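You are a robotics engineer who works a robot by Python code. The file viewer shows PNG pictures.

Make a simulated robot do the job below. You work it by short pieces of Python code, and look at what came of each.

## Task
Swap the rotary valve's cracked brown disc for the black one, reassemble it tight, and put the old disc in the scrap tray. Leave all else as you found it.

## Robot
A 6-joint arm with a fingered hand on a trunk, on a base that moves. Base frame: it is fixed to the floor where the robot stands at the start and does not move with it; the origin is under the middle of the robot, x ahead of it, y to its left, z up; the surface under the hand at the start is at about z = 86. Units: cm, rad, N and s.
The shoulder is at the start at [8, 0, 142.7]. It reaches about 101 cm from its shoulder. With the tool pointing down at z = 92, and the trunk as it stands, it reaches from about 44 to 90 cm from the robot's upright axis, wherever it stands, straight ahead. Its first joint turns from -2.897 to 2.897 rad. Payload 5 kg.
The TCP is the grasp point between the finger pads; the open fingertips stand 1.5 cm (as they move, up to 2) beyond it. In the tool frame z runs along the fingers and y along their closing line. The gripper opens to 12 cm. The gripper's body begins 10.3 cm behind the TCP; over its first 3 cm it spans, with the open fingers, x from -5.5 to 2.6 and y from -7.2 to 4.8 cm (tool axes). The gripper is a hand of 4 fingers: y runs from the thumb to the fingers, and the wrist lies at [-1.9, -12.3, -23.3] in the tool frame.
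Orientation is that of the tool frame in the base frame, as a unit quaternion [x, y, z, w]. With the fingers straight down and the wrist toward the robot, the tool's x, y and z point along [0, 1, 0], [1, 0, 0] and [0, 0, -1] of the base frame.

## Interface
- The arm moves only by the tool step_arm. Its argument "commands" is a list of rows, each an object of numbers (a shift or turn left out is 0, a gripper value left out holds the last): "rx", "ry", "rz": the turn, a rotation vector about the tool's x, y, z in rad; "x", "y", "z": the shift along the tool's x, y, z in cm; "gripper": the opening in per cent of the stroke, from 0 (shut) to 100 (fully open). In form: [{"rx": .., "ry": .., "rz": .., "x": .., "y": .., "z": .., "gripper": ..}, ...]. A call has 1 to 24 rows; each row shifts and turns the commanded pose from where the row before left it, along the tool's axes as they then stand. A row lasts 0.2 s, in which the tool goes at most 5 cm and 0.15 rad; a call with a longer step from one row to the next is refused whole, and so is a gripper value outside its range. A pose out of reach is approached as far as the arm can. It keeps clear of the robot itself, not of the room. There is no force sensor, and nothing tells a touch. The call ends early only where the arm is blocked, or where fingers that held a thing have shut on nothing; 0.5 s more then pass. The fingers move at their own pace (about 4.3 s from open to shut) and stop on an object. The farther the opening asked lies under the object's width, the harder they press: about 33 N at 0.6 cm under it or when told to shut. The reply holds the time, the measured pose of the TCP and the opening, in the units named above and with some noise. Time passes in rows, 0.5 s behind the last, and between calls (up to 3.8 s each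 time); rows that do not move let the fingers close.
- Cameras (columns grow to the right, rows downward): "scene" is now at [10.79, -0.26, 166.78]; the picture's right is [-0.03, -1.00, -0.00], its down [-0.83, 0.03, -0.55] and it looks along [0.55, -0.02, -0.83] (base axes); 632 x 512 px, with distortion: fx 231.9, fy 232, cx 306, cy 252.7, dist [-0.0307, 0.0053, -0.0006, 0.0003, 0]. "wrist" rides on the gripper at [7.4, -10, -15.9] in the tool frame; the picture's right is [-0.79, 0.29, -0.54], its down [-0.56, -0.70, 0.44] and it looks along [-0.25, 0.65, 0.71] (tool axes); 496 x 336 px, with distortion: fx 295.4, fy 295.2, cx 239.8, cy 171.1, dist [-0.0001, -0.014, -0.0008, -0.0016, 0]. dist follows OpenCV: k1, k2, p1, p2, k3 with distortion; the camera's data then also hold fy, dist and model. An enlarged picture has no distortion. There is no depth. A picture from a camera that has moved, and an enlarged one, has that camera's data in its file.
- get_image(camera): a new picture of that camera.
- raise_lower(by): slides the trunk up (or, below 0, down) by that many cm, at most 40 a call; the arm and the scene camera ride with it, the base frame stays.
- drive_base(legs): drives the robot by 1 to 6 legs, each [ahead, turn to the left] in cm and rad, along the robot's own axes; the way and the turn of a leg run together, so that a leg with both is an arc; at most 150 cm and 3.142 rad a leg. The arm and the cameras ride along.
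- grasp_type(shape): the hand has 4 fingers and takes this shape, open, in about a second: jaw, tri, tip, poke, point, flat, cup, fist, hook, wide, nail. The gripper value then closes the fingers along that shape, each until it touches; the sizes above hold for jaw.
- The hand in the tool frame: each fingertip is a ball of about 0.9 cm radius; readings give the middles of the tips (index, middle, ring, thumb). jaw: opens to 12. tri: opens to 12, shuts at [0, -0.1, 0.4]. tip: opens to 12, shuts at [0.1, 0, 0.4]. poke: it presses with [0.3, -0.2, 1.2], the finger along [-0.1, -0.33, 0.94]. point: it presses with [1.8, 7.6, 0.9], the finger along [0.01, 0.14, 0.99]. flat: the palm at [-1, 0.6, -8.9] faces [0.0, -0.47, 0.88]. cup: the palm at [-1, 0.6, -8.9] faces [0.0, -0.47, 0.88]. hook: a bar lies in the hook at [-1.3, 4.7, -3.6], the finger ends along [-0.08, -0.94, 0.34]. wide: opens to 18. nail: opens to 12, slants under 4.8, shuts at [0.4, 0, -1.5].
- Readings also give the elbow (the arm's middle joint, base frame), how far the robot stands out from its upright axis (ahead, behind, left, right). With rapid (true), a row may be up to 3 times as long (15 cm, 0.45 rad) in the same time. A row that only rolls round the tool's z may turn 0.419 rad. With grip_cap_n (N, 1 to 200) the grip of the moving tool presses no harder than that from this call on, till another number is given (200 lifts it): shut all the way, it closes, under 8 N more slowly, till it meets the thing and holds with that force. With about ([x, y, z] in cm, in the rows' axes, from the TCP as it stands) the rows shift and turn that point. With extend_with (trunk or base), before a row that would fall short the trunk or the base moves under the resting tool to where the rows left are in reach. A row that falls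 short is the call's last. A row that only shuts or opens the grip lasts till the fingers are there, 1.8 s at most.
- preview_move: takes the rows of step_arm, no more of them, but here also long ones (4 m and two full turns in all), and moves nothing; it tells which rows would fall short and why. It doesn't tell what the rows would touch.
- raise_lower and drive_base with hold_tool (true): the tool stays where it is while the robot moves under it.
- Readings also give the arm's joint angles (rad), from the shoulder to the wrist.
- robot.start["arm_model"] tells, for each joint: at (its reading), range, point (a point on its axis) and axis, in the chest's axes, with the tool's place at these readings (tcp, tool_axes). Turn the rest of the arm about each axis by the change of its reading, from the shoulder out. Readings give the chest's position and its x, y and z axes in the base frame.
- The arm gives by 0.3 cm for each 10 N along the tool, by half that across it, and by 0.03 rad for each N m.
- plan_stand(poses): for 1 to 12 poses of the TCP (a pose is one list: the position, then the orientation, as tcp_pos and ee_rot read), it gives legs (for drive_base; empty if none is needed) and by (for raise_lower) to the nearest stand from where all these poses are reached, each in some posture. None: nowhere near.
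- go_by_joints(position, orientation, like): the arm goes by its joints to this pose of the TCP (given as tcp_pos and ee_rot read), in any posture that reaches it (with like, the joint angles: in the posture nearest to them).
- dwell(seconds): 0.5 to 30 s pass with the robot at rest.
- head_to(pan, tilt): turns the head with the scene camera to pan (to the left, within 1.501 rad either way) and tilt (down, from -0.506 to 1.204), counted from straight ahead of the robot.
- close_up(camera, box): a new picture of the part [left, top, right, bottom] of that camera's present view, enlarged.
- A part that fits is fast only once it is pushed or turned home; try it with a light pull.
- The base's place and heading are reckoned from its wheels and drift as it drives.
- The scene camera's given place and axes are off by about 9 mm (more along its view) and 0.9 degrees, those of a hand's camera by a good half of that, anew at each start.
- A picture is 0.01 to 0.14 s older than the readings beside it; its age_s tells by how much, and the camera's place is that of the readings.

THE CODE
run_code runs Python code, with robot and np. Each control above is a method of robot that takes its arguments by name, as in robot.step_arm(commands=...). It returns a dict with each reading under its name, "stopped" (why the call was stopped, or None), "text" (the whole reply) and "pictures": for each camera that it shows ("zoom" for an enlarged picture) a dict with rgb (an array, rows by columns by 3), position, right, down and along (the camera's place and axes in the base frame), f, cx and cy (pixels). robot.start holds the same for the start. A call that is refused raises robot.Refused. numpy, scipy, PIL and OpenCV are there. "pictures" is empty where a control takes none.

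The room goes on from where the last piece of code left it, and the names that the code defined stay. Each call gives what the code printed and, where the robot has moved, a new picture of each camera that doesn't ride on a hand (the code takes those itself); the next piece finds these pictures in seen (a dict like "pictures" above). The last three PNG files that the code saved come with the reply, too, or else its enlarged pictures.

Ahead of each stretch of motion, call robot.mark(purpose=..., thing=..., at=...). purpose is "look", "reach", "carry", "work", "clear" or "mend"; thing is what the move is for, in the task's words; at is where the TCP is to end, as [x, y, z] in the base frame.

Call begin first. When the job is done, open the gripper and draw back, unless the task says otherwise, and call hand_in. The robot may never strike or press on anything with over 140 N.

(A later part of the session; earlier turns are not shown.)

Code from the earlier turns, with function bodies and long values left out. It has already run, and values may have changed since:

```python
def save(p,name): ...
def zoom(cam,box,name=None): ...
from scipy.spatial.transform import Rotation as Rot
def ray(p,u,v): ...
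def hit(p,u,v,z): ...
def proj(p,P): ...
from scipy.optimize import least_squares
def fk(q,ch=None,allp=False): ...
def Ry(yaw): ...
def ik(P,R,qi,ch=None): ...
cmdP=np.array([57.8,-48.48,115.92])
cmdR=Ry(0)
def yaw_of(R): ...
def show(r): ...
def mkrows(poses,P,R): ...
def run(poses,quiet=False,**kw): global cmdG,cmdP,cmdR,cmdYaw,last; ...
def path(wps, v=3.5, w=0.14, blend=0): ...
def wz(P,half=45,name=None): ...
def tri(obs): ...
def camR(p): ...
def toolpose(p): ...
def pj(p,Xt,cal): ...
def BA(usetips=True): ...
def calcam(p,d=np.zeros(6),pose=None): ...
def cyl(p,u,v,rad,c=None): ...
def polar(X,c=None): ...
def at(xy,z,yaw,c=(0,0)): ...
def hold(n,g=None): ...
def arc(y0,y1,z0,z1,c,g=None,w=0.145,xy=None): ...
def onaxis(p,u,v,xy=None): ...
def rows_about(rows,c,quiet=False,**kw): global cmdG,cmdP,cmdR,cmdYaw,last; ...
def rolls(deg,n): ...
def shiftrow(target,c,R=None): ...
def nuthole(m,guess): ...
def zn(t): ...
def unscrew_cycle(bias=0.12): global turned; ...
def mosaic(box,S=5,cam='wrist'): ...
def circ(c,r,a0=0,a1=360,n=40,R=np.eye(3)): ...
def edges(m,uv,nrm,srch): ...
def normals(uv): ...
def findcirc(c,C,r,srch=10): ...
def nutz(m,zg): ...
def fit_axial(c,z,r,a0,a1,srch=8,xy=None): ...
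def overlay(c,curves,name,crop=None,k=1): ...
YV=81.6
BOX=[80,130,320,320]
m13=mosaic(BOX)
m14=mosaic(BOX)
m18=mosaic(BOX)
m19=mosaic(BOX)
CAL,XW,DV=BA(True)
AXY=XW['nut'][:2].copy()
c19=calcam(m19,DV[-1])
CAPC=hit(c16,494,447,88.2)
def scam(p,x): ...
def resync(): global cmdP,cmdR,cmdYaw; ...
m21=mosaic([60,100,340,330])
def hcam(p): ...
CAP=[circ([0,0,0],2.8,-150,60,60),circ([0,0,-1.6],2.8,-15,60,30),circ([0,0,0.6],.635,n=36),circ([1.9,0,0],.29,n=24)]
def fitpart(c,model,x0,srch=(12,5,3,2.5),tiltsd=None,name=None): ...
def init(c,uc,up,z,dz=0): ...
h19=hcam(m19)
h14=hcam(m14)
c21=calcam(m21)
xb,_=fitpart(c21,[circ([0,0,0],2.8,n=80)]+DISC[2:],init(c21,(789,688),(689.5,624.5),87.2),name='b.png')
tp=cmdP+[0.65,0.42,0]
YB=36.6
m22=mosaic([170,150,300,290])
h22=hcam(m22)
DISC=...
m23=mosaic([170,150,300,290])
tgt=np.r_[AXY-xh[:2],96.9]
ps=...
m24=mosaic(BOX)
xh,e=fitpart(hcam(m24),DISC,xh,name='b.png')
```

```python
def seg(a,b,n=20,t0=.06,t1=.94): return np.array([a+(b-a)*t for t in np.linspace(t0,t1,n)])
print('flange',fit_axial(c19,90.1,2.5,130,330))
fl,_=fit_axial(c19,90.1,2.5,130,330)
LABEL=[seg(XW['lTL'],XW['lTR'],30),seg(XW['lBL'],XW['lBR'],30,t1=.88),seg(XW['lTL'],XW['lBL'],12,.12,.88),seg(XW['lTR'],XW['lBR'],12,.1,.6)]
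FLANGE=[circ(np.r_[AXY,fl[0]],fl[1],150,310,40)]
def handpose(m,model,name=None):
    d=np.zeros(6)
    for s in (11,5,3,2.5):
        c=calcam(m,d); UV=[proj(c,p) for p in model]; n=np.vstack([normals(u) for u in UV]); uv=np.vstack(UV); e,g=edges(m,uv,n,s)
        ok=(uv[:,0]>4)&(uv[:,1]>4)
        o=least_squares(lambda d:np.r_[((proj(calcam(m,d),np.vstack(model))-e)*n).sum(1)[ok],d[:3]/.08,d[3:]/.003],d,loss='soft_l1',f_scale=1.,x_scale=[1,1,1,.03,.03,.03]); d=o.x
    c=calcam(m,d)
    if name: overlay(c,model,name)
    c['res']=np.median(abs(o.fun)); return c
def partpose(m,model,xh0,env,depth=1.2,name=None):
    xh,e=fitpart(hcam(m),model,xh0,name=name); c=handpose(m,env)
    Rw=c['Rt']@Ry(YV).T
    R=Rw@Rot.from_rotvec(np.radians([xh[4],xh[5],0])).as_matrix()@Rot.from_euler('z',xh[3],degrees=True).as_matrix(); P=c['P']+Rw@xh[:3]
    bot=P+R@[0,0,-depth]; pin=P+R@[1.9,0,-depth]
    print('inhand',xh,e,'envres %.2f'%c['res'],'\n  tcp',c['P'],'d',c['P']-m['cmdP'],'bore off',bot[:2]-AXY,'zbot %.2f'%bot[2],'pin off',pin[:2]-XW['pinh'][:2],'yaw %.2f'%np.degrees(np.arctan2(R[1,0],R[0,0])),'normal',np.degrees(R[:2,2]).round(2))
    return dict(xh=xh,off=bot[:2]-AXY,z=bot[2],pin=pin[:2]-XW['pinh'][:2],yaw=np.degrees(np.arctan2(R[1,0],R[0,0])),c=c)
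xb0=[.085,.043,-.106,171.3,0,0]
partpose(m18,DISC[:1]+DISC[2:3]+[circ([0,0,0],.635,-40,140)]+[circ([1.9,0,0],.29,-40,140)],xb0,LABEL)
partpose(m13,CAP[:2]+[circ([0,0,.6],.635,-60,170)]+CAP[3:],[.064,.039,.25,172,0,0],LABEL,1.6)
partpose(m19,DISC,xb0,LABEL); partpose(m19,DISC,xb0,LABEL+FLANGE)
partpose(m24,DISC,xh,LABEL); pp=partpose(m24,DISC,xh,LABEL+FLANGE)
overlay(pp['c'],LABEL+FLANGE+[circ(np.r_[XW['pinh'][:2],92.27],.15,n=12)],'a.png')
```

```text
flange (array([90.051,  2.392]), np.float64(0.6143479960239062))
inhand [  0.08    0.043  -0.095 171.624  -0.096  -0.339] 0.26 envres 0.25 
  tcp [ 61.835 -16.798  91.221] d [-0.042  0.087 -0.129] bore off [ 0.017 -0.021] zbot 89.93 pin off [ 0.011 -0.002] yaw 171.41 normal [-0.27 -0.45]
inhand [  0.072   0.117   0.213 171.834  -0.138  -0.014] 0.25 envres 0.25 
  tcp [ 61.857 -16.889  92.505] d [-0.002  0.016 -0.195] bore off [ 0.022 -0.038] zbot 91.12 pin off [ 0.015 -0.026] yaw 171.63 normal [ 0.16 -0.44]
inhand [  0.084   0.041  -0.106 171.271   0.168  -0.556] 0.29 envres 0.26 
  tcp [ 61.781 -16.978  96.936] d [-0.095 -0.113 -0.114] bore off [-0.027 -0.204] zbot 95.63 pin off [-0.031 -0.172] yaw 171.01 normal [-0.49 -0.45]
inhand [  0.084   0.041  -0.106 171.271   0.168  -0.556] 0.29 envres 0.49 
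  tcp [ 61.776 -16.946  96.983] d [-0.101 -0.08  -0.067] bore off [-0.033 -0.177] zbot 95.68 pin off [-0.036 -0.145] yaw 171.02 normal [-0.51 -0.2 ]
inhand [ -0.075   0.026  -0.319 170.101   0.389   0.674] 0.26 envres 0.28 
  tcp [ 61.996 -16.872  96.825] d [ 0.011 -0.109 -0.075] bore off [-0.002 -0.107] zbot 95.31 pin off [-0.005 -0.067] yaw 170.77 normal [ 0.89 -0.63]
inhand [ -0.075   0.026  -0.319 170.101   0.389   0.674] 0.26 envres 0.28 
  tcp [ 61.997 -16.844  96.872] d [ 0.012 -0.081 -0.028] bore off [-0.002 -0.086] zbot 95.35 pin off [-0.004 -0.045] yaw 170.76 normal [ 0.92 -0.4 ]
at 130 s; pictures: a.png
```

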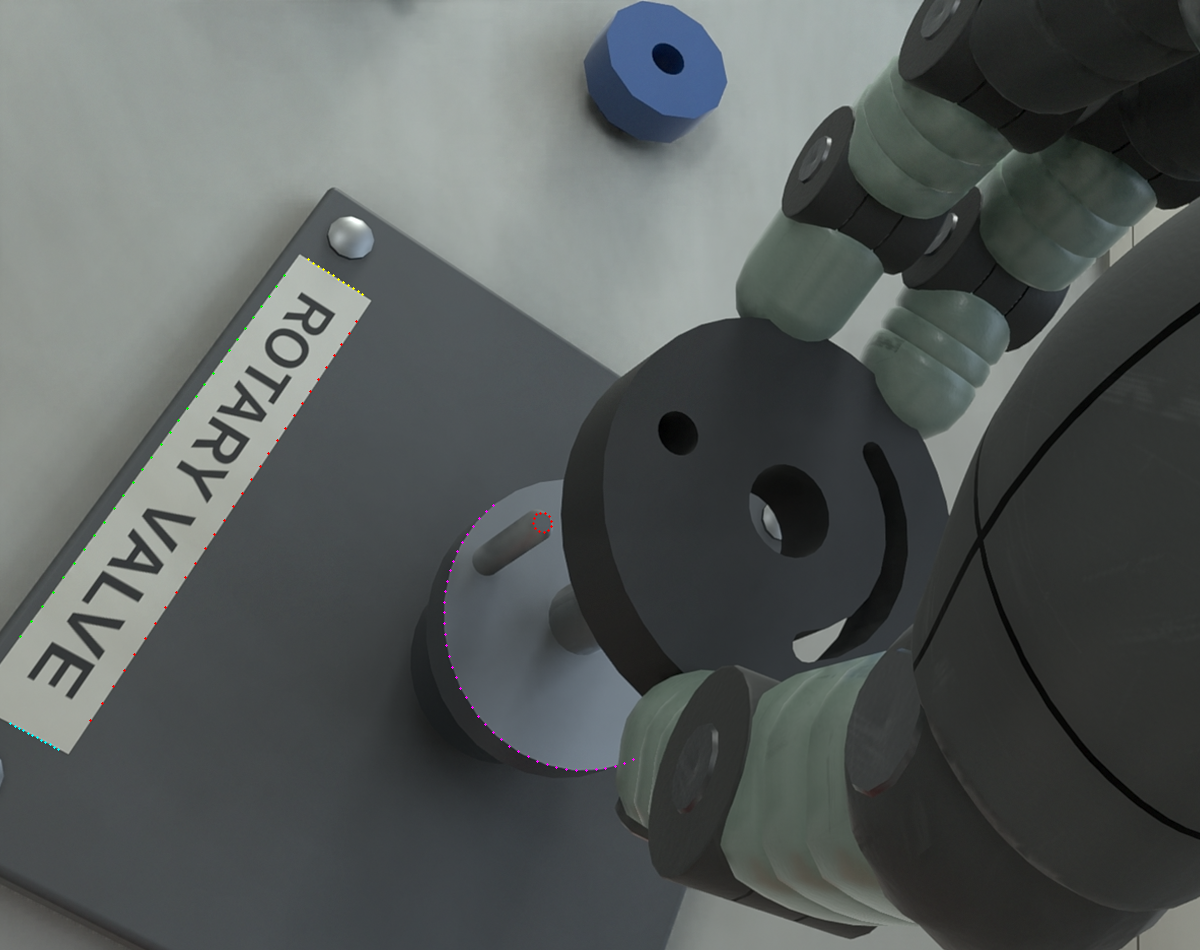

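```python
def nudge(d,dyaw=0,tilt=(0,0),v=.3,lead=1.0):
    d=np.array(d,float); n=int(max(1,np.ceil(abs(d[2])/v-1e-6))); out=[]
    for k in range(1,n+1):
        s=min(1,k/n/lead)
        out.append((cmdP+d*[s,s,k/n],Rot.from_rotvec(np.radians([tilt[0],tilt[1],dyaw])*s).as_matrix()@cmdR,None))
    return out
r=run(nudge([0.0,0.07,-1.85],0.9,(0,-0.6),v=.37,lead=.5))
m25=mosaic(BOX); pp=partpose(m25,DISC,xh,LABEL,name='b.png')
```

```text
t 130.9 pos [62.07, -16.87, 95.02] d [ 0.08 -0.18 -0.03] yaw 83.3 rerr [ 0.06 -0.21  0.25] open 4.76 stop None
   tips [1.03 3.2  0.51] [-1.24  3.14  0.43] [ 0.01 -3.49  0.29]
inhand [ -0.053   0.024  -0.316 170.538   0.222   0.695] 0.28 envres 0.27 
  tcp [ 62.054 -16.822  94.974] d [ 0.069 -0.13  -0.076] bore off [ 0.105 -0.064] zbot 93.46 pin off [ 0.096 -0.068] yaw 172.13 normal [-0.14 -0.48]
at 131 s; pictures: scene, b.png
```

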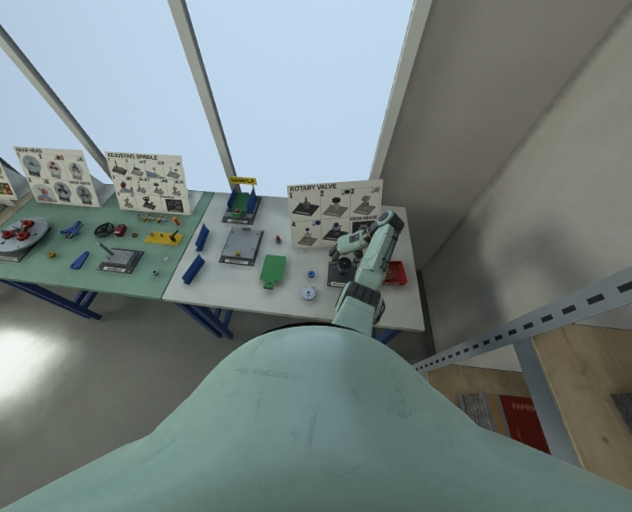

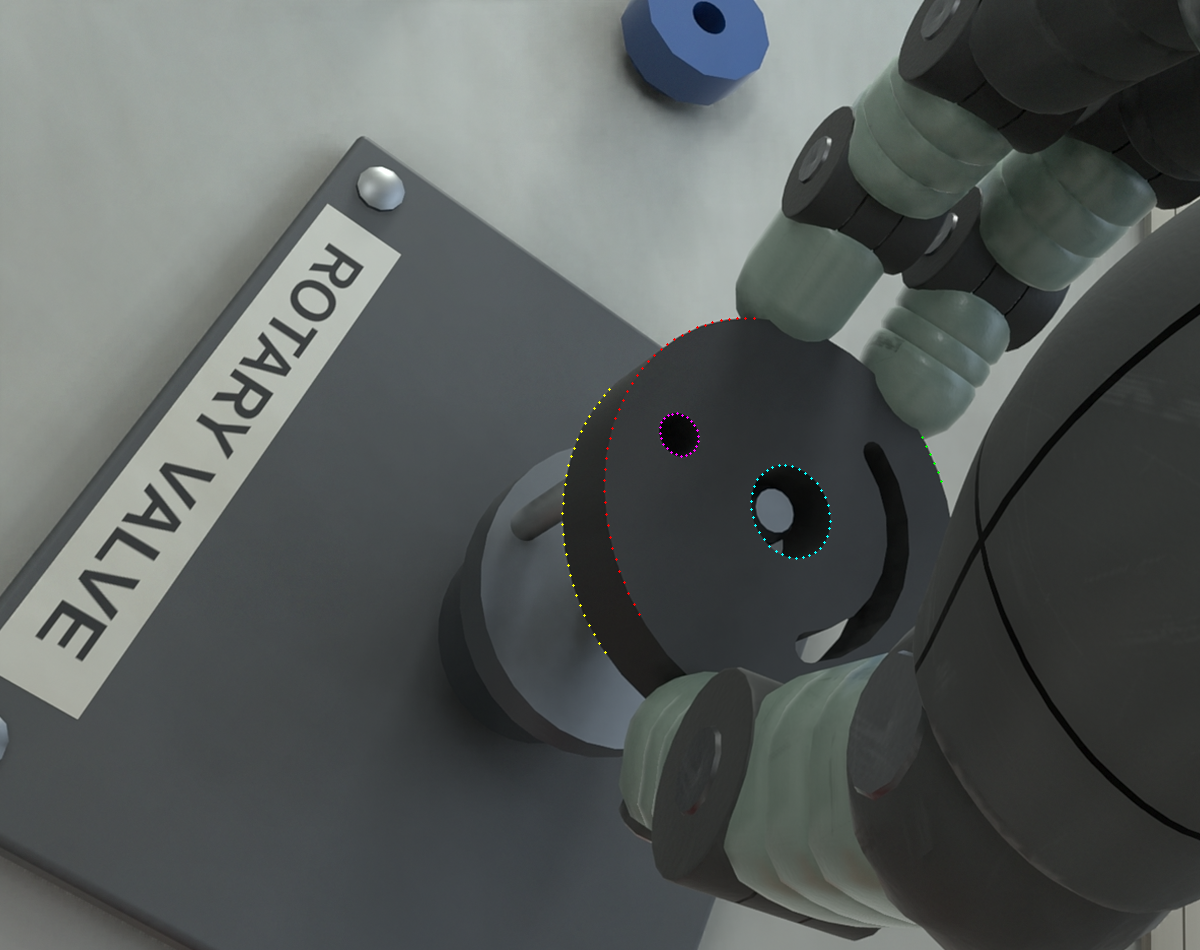

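```python
r=run(nudge([-0.085,0.035,-1.1],-0.4,(0,0),v=.16,lead=.15))
m26=mosaic(BOX); pp=partpose(m26,DISC[:3]+[circ([0,0,0],.635,-60,150)]+DISC[4:],pp['xh'],LABEL,name='b.png')
```

```text
t 132.6 pos [61.91, -16.77, 93.91] d [ 0.01 -0.11 -0.04] yaw 82.8 rerr [-0.04 -0.09  0.08] open 4.74 stop None
   tips [1.03 3.2  0.51] [-1.24  3.14  0.43] [ 0.01 -3.49  0.29]
inhand [ -0.052   0.018  -0.298 170.761  -0.037   0.905] 0.26 envres 0.25 
  tcp [ 62.038 -16.758  93.854] d [ 0.138 -0.1   -0.096] bore off [ 0.083 -0.01 ] zbot 92.36 pin off [ 0.075 -0.006] yaw 171.87 normal [ 0.14 -0.23]
at 133 s; pictures: scene, b.png
```

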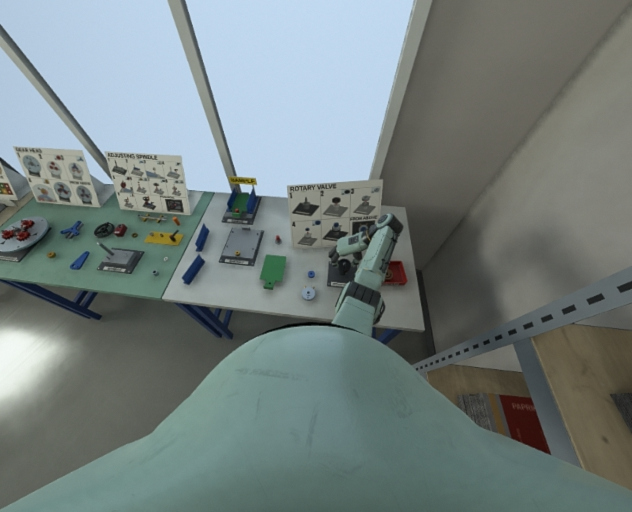

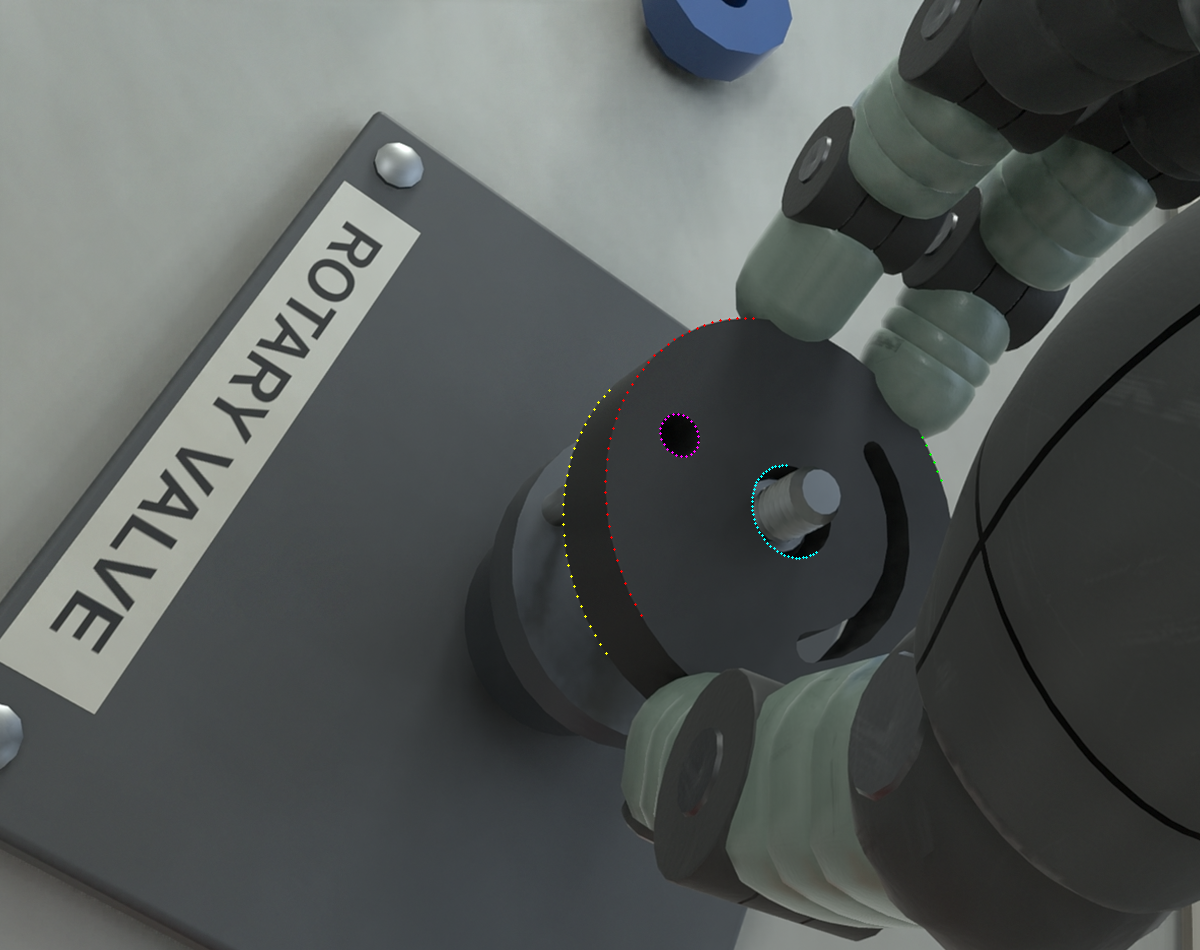

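```python
D2=DISC[:1]+DISC[2:3]+[circ([0,0,0],.635,-40,140)]+[circ([1.9,0,0],.29,-40,140)]
r=run(nudge([-0.05,-0.01,-0.8],0,(0,0),v=.16,lead=.2))
m27=mosaic(BOX); pp=partpose(m27,D2,pp['xh'],LABEL,name='a.png')
if pp['z']<91.68 and abs(pp['xh'][4:]).max()<2:
    r=run(nudge([0,0,89.93-pp['z']-0.15],0,(0,0),v=.25))
    m28=mosaic(BOX); pp=partpose(m28,D2,pp['xh'],LABEL,name='b.png')
```

```text
t 133.9 pos [61.85, -16.71, 93.05] d [-0.   -0.04 -0.1 ] yaw 82.8 rerr [-0.04 -0.09  0.08] open 4.74 stop None
   tips [1.03 3.2  0.51] [-1.24  3.14  0.43] [ 0.01 -3.49  0.29]
inhand [ -0.038   0.027  -0.325 171.021  -0.004   0.893] 0.24 envres 0.25 
  tcp [ 61.934 -16.773  93.038] d [ 0.084 -0.105 -0.112] bore off [-0.005 -0.013] zbot 91.51 pin off [-0.014 -0.017] yaw 172.13 normal [ 0.1  -0.34]
t 135.5 pos [61.86, -16.79, 91.48] d [ 0.01 -0.12  0.06] yaw 82.8 rerr [-0.04 -0.09  0.08] open 4.75 stop None
   tips [1.03 3.2  0.51] [-1.24  3.14  0.43] [ 0.01 -3.49  0.29]
inhand [ -0.039   0.038  -0.309 171.139   0.02    0.689] 0.24 envres 0.25 
  tcp [ 62.    -16.769  91.377] d [ 0.15  -0.102 -0.041] bore off [0.063 0.006] zbot 89.87 pin off [ 0.053 -0.003] yaw 172.27 normal [-0.09 -0.51]
at 136 s; pictures: scene, a.png, b.png
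```

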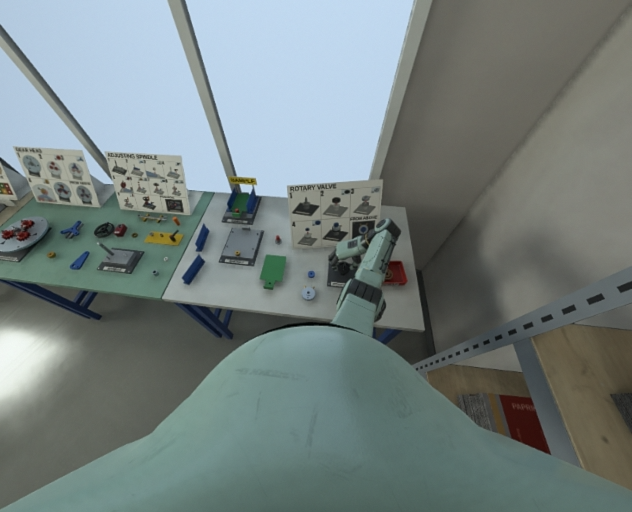

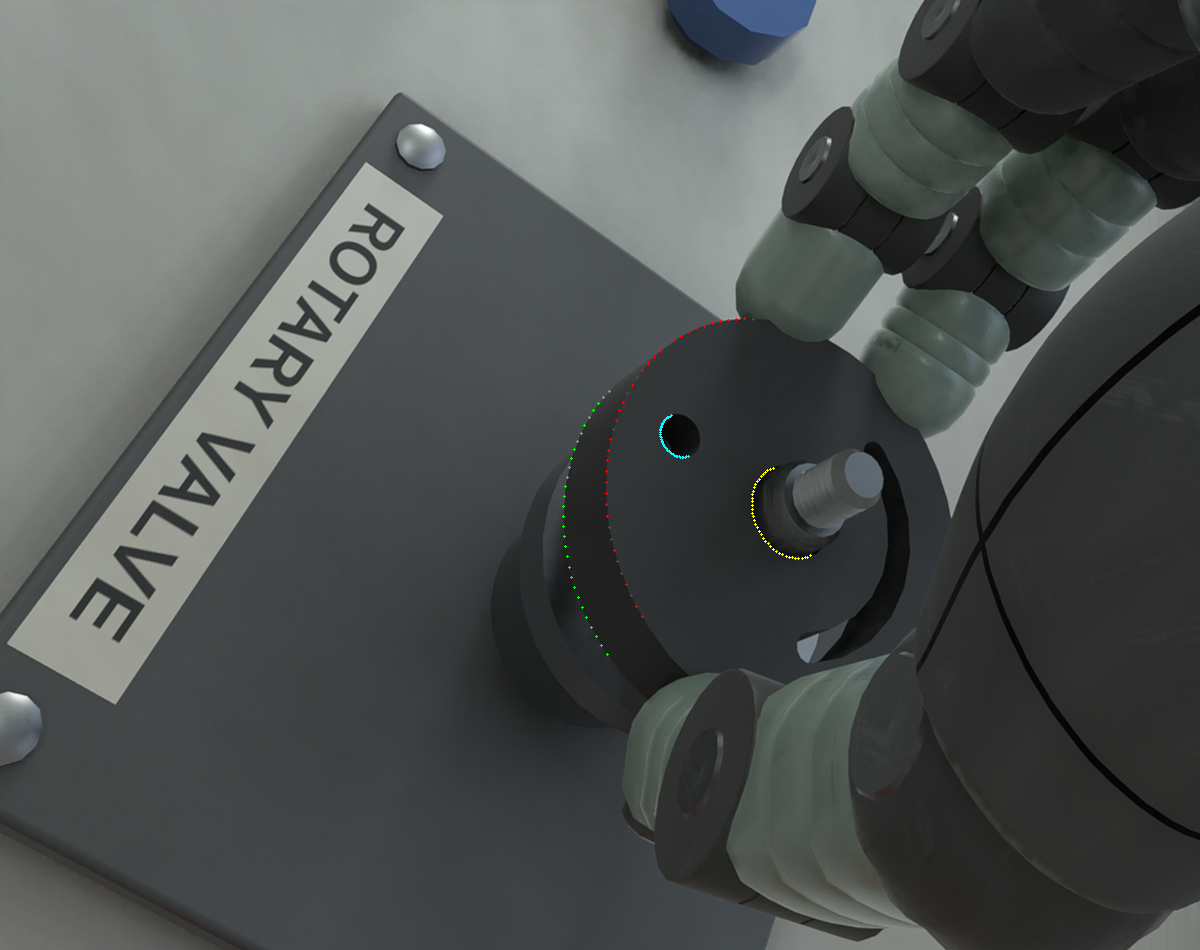

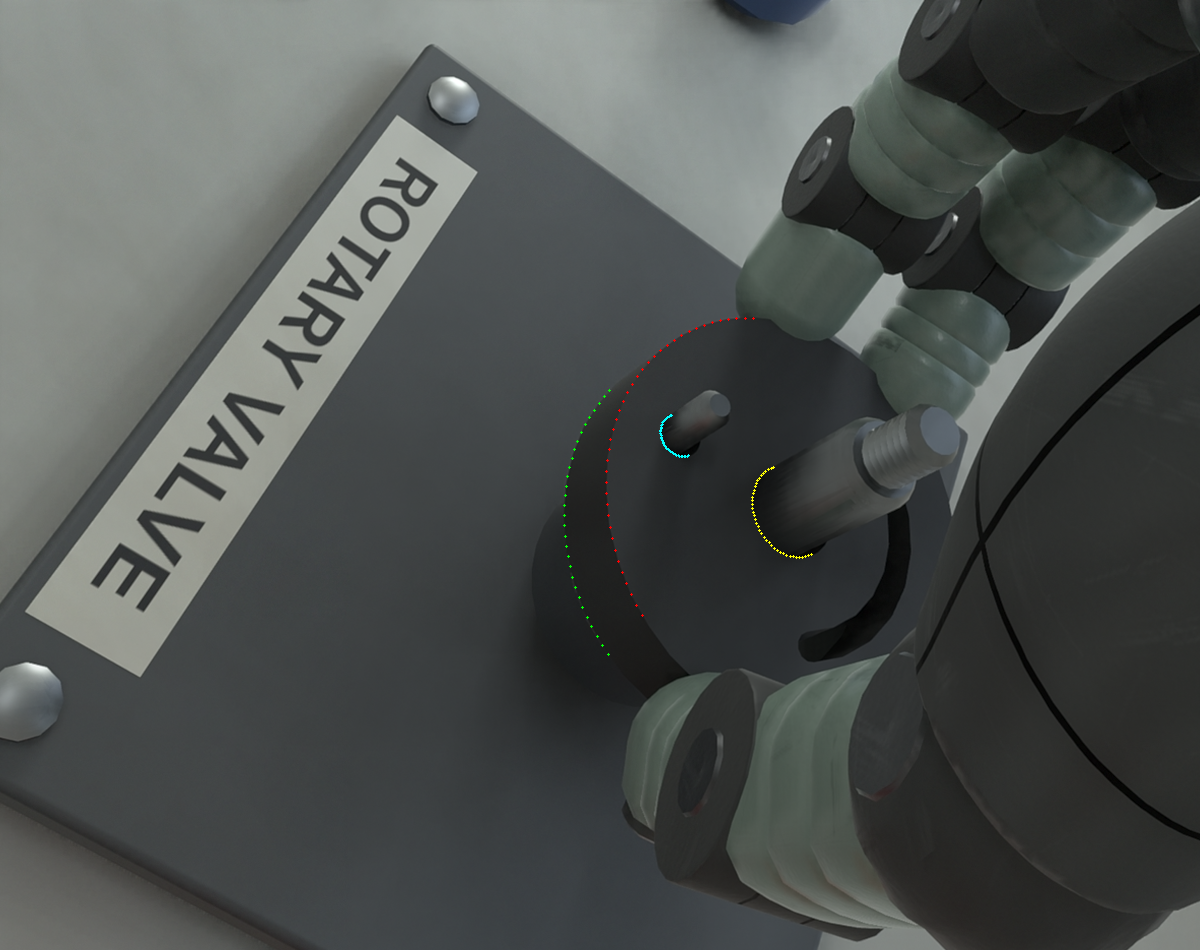

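```python
robot.mark(purpose='clear',thing='black disc',at=[float(cmdP[0]),float(cmdP[1]),97])
r=run(hold(1,64))
m29=mosaic(BOX); partpose(m29,D2,pp['xh'],LABEL,name='a.png')
robot.mark(purpose='reach',thing='grey cap',at=[51.4,-1.8,87.5])
ps=path([(cmdP+[0,0,5.6],YV,64,1.2),([58,-11,97.5],YV,64,2.5),([51.4,-1.8,92.5],YV,64,3.2),([51.4,-1.8,90.5],YV,64,1)],blend=1)
r=run(ps)
m30=mosaic([130,150,310,320]); c30=calcam(m30)
xc,e=fitpart(c30,CAP,[CAPC[0],CAPC[1],87.6,171.5,0,0],srch=(16,8,4,2.5),name='b.png'); print(xc,e,c30['P'],xc[:3]-c30['P'])
```

```text
t 137.1 pos [61.9, -16.74, 91.39] d [ 0.05 -0.07 -0.03] yaw 82.8 rerr [-0.04 -0.09  0.08] open 7.67 stop None
   tips [1.07 4.78 0.46] [-1.06  4.79  0.52] [-0.01 -4.96  0.34]
inhand [ -0.021   0.022  -0.212 171.02    0.094   0.688] 0.24 envres 0.25 
  tcp [ 61.981 -16.756  91.3  ] d [ 0.13  -0.089 -0.117] bore off [0.061 0.   ] zbot 89.89 pin off [ 0.052 -0.004] yaw 172.13 normal [-0.08 -0.43]
t 140.4 pos [51.45, -1.93, 90.39] d [ 0.05 -0.13 -0.11] yaw 81.7 rerr [-0.11  0.12  0.14] open 7.68 stop None
   tips [1.07 4.78 0.46] [-1.06  4.79  0.52] [-0.01 -4.96  0.34]
[ 51.635  -1.597  87.103 171.03    1.845  -4.747] 1.58 [51.454 -1.85  90.436] [ 0.181  0.253 -3.333]
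at 140 s; pictures: scene, a.png, b.png
```

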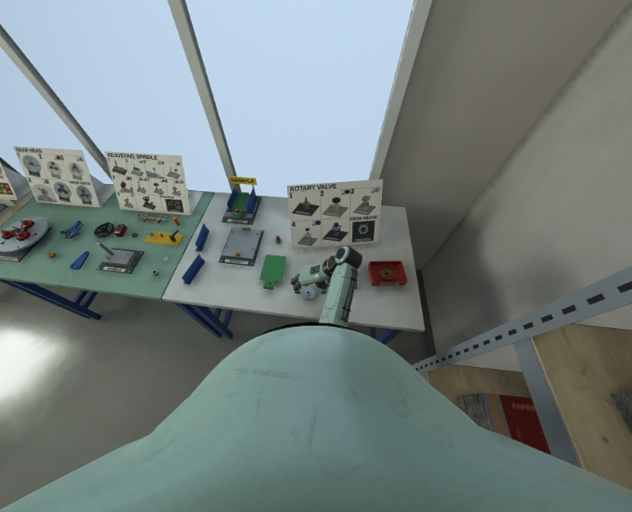

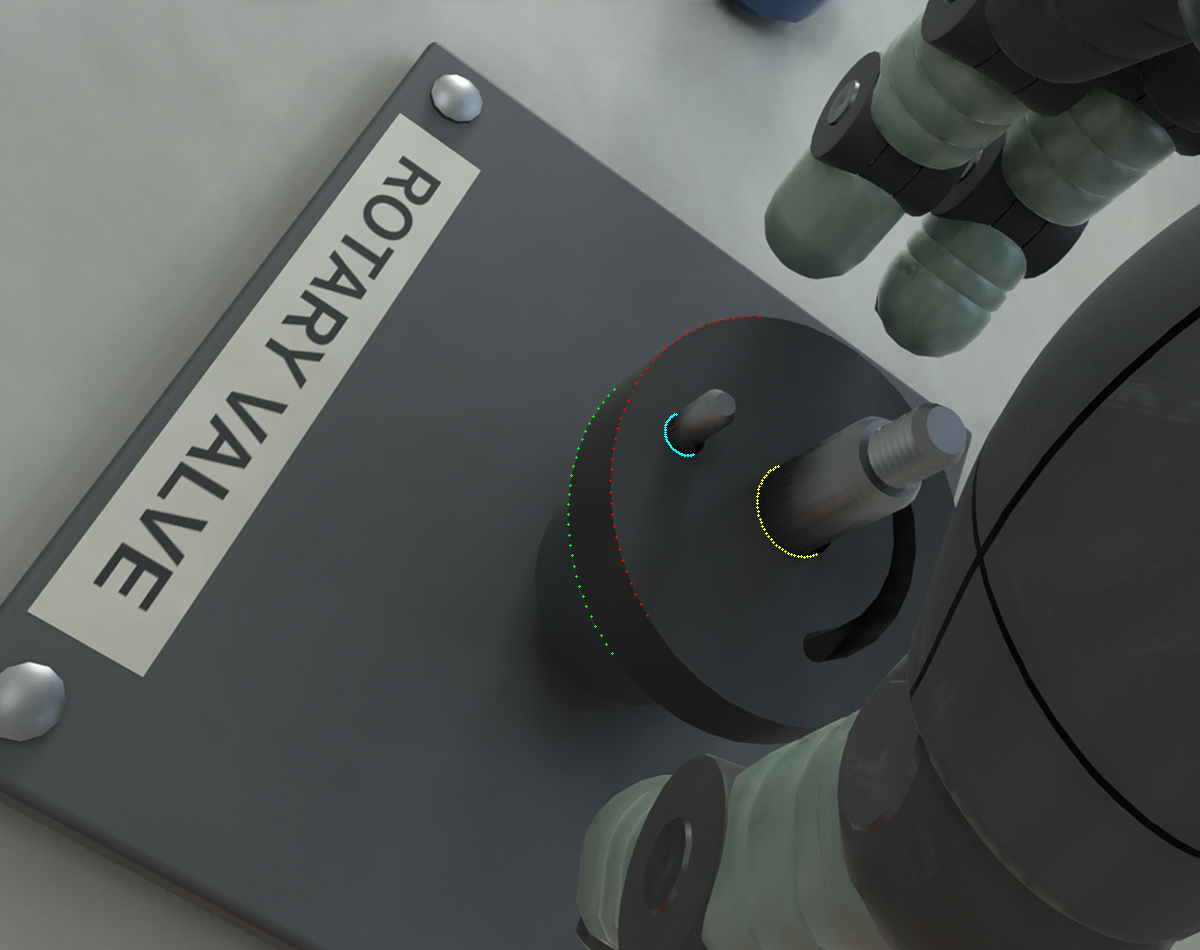

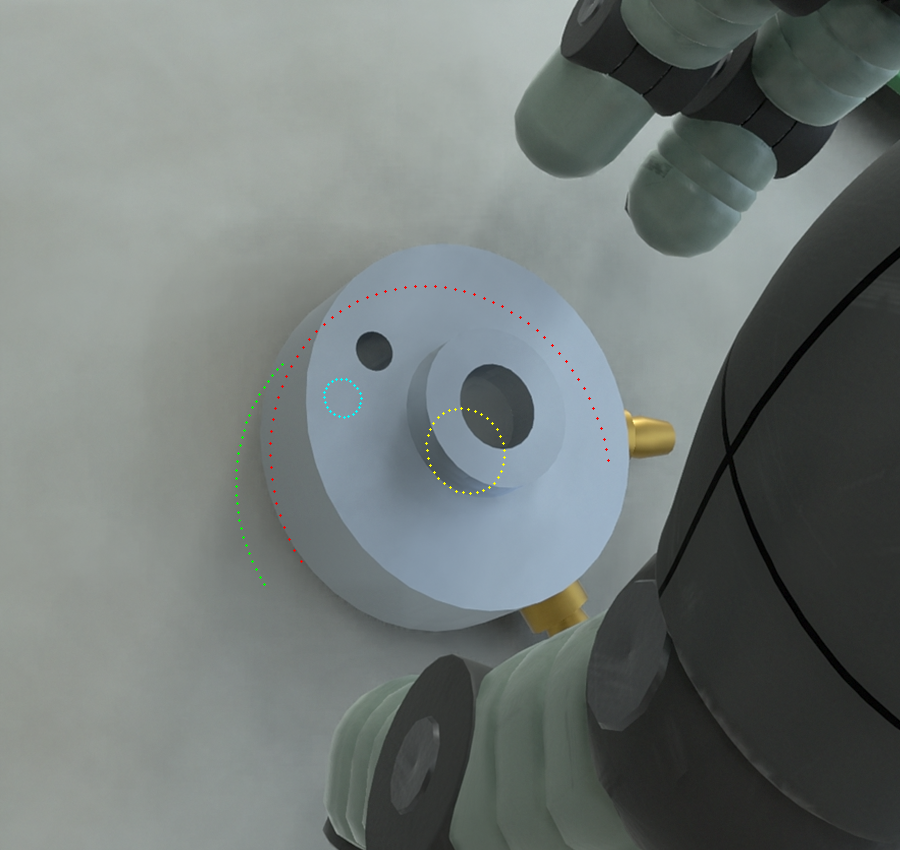

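```python
xc,e=fitpart(c30,[circ([0,0,0],2.8,n=80)]+CAP[1:],init(c30,(497,406),(374,351),87.6,.6),name='a.png'); print(xc,e,c30['P'],xc[:3]-c30['P'])
assert e<.6
tp=cmdP.copy(); tp[:2]+=xc[:2]-c30['P'][:2]-[0.02,0.06]; yc=YV+(xc[3]-171.8)-(yaw_of(c30['Rt'])-YV); print(tp,yc)
robot.mark(purpose='reach',thing='grey cap',at=[float(tp[0]),float(tp[1]),87.55])
ps=path([([tp[0],tp[1],89.6],yc,62,.45),([tp[0],tp[1],88.1],yc,58,.5),([tp[0],tp[1],87.55],yc,56,.3)]); ps+=[(ps[-1][0],ps[-1][1],None),(ps[-1][0],ps[-1][1],33)]
r=run(ps,grip_cap_n=15)
CAP[0]=circ([0,0,0],2.8,-130,60,60)
m31=mosaic([170,150,300,290]); xh,e=fitpart(hcam(m31),CAP,[.02,.05,.1,171.8,0,0],srch=(16,8,4,2.5),name='b.png'); print(xh,e)
```

```text
[ 51.649  -1.045  87.681 171.317   0.116  -0.088] 0.25 [51.454 -1.85  90.436] [ 0.195  0.805 -2.755]
[51.575 -1.055 90.5  ] 80.95561887500712
t 143.5 pos [51.58, -1.05, 87.52] d [ 0.01  0.   -0.03] yaw 81.2 rerr [-0.11  0.01  0.21] open 4.94 stop None
   tips [1.23 3.33 0.51] [-1.15  3.34  0.45] [-0.02 -3.5   0.26]
[  0.016   0.097   0.128 171.78   -0.068  -0.001] 0.23
at 143 s; pictures: scene, a.png, b.png
```

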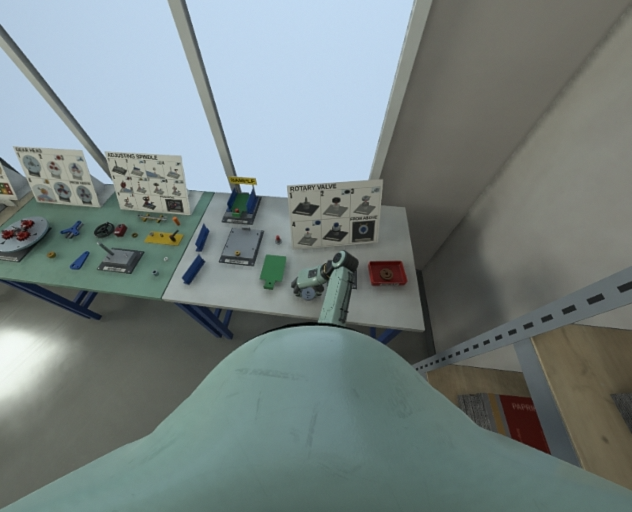

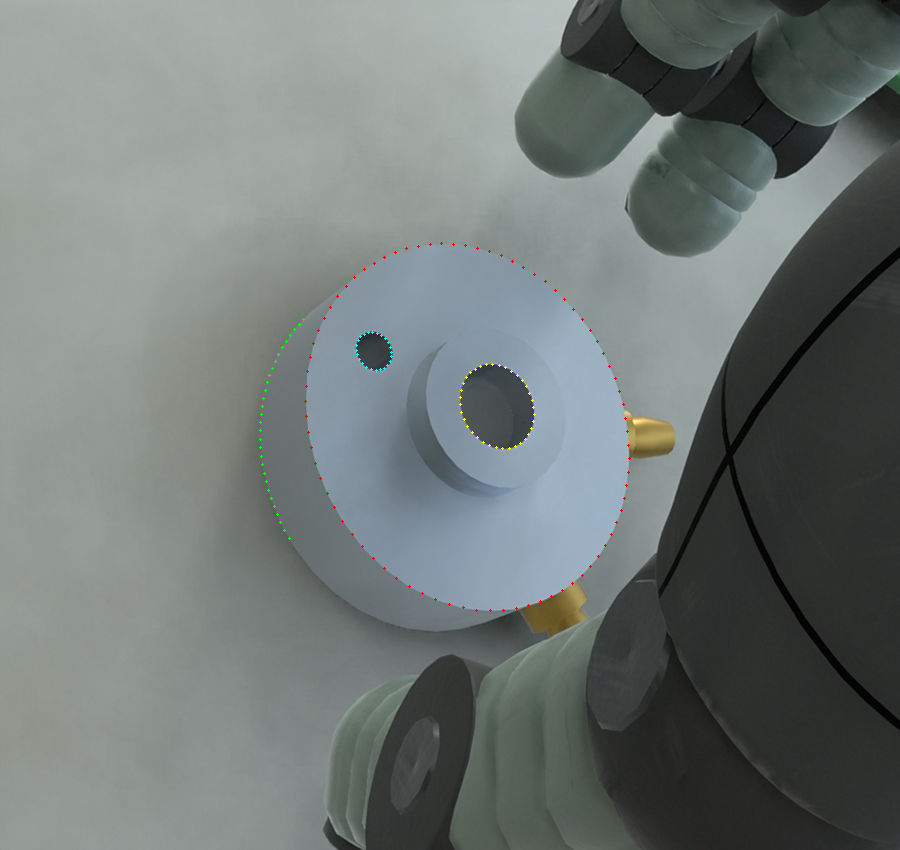

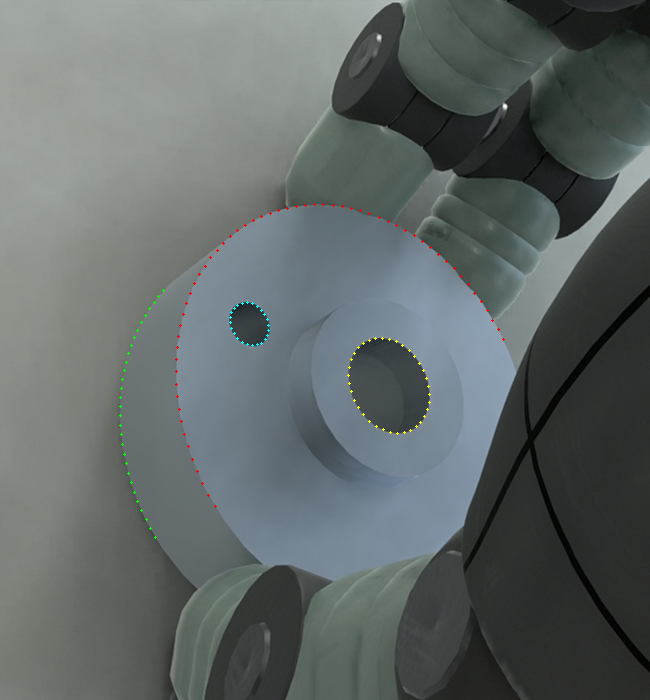

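```python
tgt=np.r_[AXY+[0.025,-0.02]-xh[:2]-[0.07,-0.1],96.6]
robot.mark(purpose='carry',thing='grey cap, onto the valve shaft and pin',at=[float(tgt[0]),float(tgt[1]),92.7])
ps=path([(cmdP+[0,0,2],yc,None,1),([53.5,-4,96],YV,None,2.5),(tgt+[-2,3,2],YV,None,3),(tgt+[0,0,.7],YV,None,1.3),(tgt,YV,None,.35)],blend=1)
r=run(ps)
m32=mosaic(BOX); pp=partpose(m32,CAP,xh,LABEL,1.6,name='b.png')
```

```text
t 146.6 pos [61.81, -16.82, 96.53] d [-0.03 -0.08 -0.07] yaw 81.7 rerr [-0.12 -0.11  0.14] open 4.83 stop None
   tips [1.23 3.33 0.51] [-1.17  3.27  0.42] [-0.02 -3.5   0.26]
inhand [  0.013   0.051   0.115 171.899   0.316   0.782] 0.25 envres 0.25 
  tcp [ 61.893 -16.889  96.484] d [ 0.05  -0.148 -0.116] bore off [-0.016 -0.098] zbot 95.00 pin off [-0.025 -0.101] yaw 172.07 normal [ 0.64 -0.58]
at 147 s; pictures: scene, b.png
```

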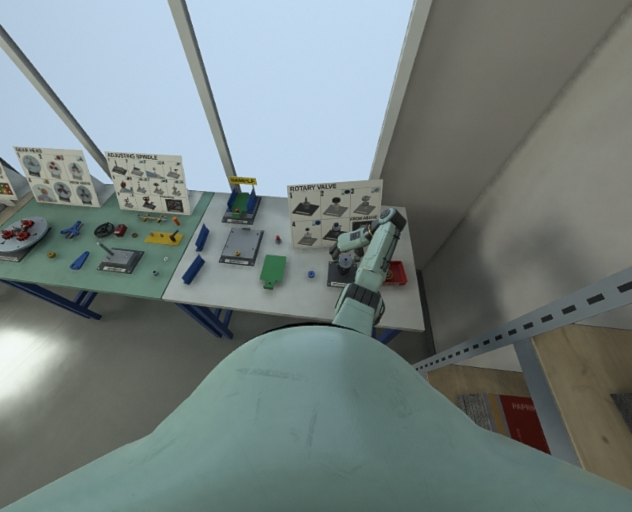

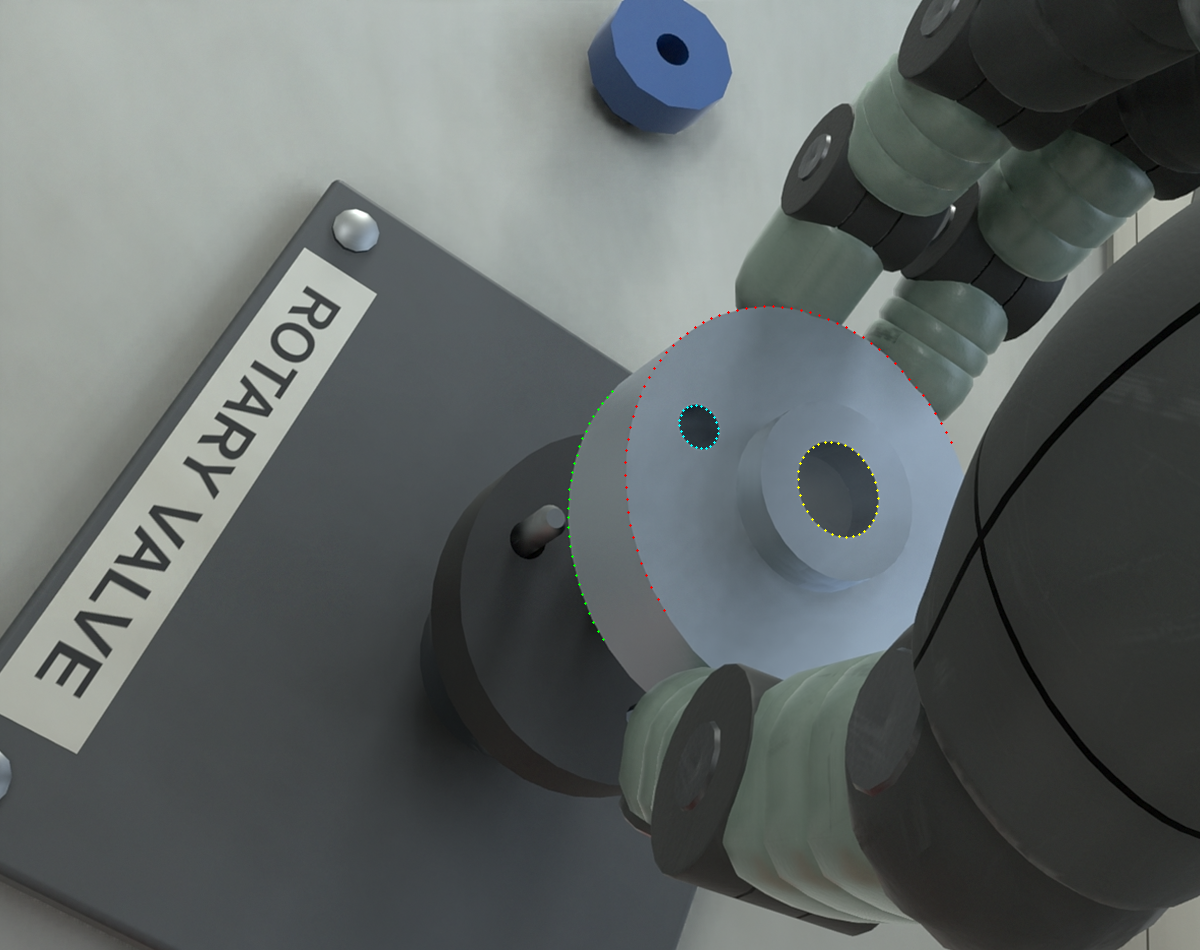

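```python
r=run(nudge([0.01,0.07,-1.55],-0.2,(0,-0.4),v=.32,lead=.5))
m33=mosaic(BOX); pp=partpose(m33,CAP,pp['xh'],LABEL,1.6,name='a.png')
d=np.array([0.025,-0.025])-pp['off']; assert np.linalg.norm(d)<.15 and pp['z']<93.6
r=run(nudge([d[0],d[1],92.38-pp['z']],171.8-pp['yaw'],(0,0),v=.16,lead=.15))
C2=CAP[:2]+[circ([0,0,.6],.635,-60,170)]+CAP[3:]
m34=mosaic(BOX); pp=partpose(m34,C2,pp['xh'],LABEL,1.6,name='b.png')
```

```text
t 147.9 pos [61.87, -16.71, 94.98] d [ 0.02 -0.04 -0.07] yaw 81.4 rerr [-0.15 -0.05 -0.  ] open 4.83 stop None
   tips [1.23 3.33 0.51] [-1.17  3.27  0.42] [-0.02 -3.5   0.26]
inhand [  0.012   0.051   0.114 171.874   0.298   0.806] 0.25 envres 0.26 
  tcp [ 61.989 -16.824  94.946] d [ 0.136 -0.153 -0.104] bore off [ 0.084 -0.033] zbot 93.46 pin off [ 0.077 -0.022] yaw 171.67 normal [ 0.49 -0.61]
t 149.5 pos [61.82, -16.77, 93.96] d [ 0.03 -0.11 -0.01] yaw 81.4 rerr [-0.15 -0.05 -0.14] open 4.8 stop None
   tips [1.2  3.28 0.38] [-1.17  3.27  0.42] [-0.02 -3.5   0.26]
inhand [  0.014   0.051   0.109 171.904   0.341   0.855] 0.25 envres 0.25 
  tcp [ 61.926 -16.788  93.92 ] d [ 0.132 -0.124 -0.05 ] bore off [0.022 0.008] zbot 92.43 pin off [0.015 0.017] yaw 171.70 normal [ 0.5  -0.73]
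at 150 s; pictures: scene, a.png, b.png
```

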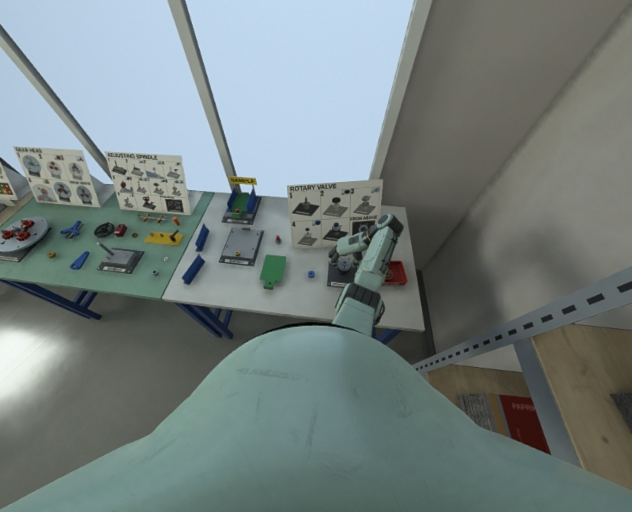

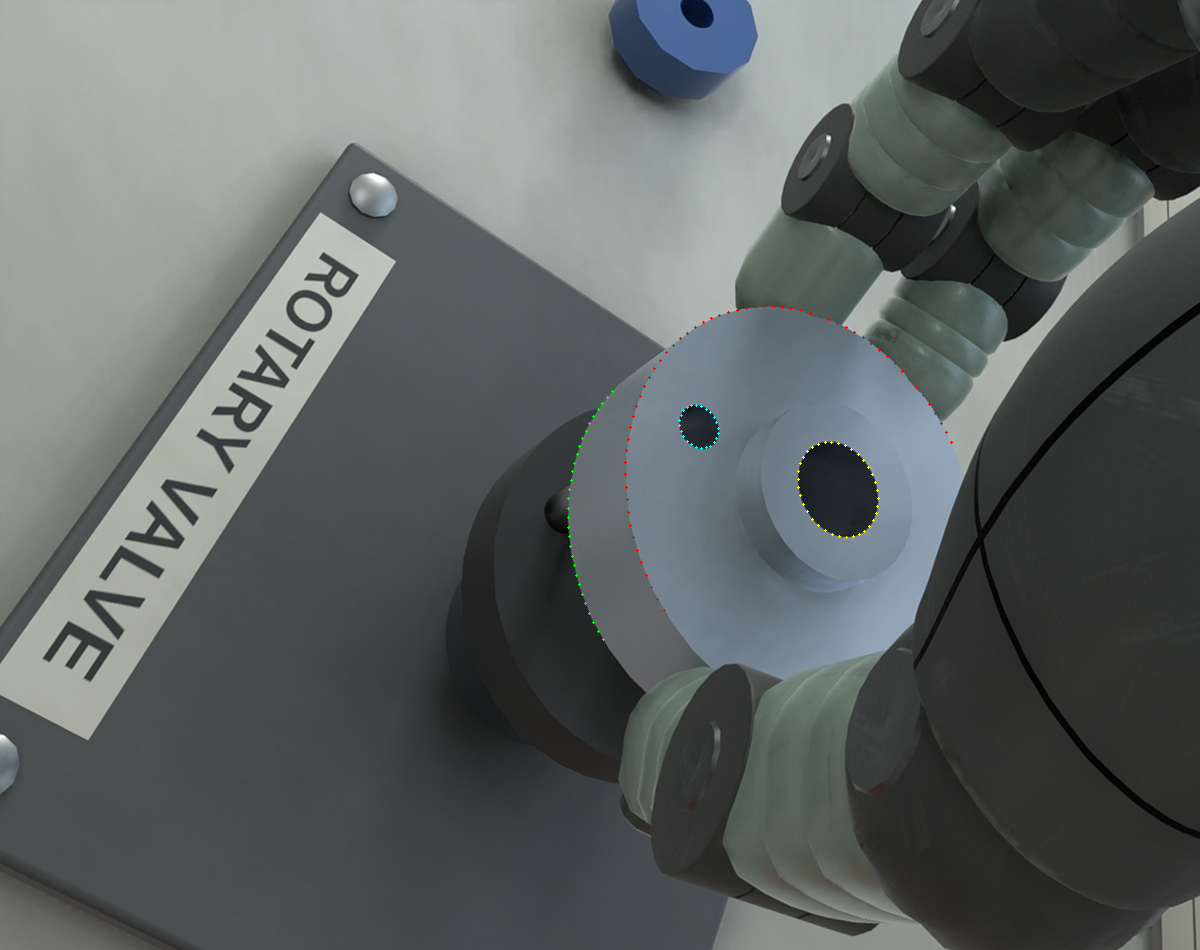

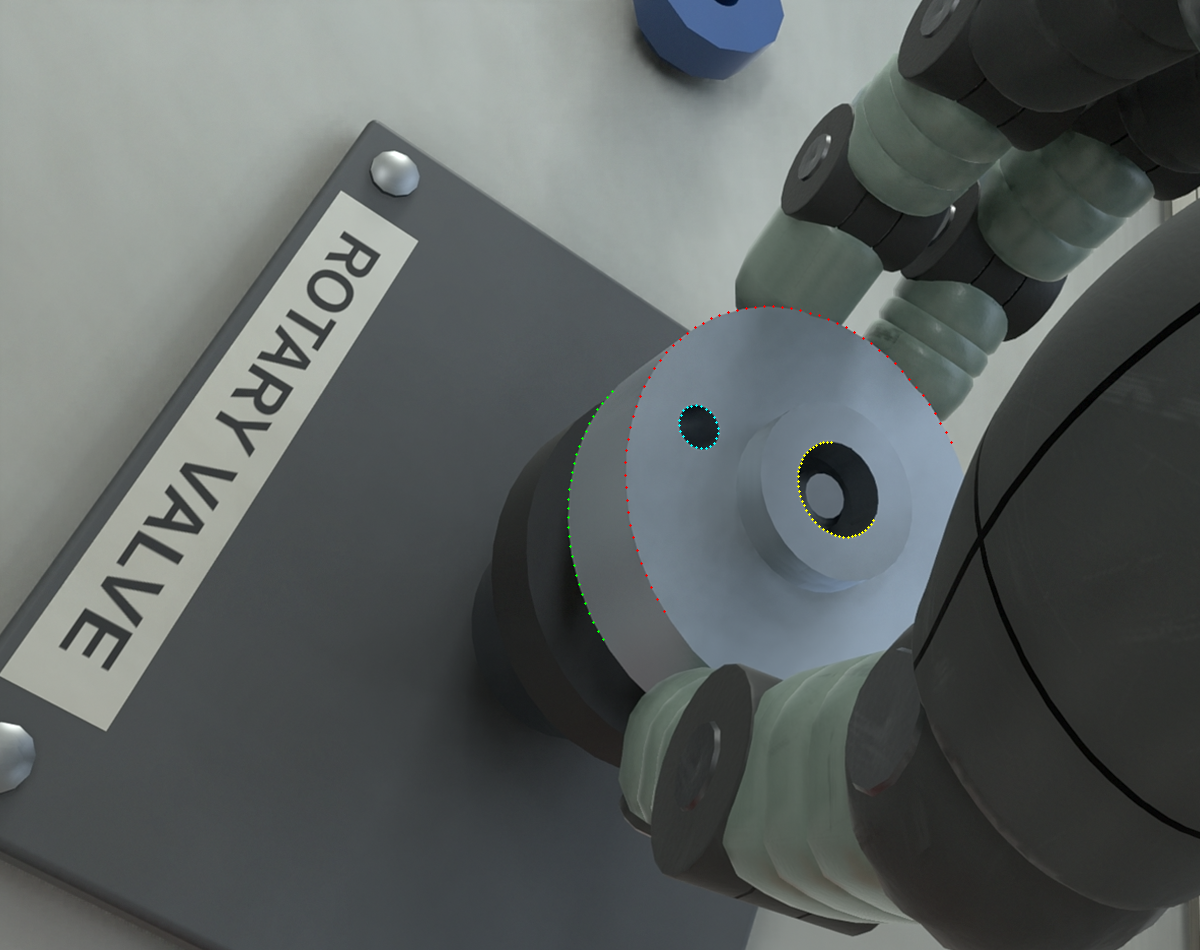

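```python
r=run(nudge([0,-0.015,91.12-pp['z']-0.25],0,(0,0),v=.18,lead=.2))
m35=mosaic(BOX); pp=partpose(m35,C2,pp['xh'],LABEL,1.6,name='b.png')
```

```text
t 151.5 pos [61.89, -16.72, 92.68] d [ 0.1  -0.04  0.27] yaw 81.4 rerr [-0.16 -0.16 -0.14] open 4.81 stop None
   tips [1.2  3.28 0.38] [-1.17  3.27  0.42] [-0.02 -3.5   0.26]
inhand [  0.017   0.074   0.119 171.945   0.207   0.471] 0.25 envres 0.25 
  tcp [ 61.937 -16.747  92.621] d [ 0.143 -0.069  0.211] bore off [0.051 0.065] zbot 91.14 pin off [0.043 0.071] yaw 171.79 normal [-0.01 -0.51]
at 151 s; pictures: scene, b.png
```

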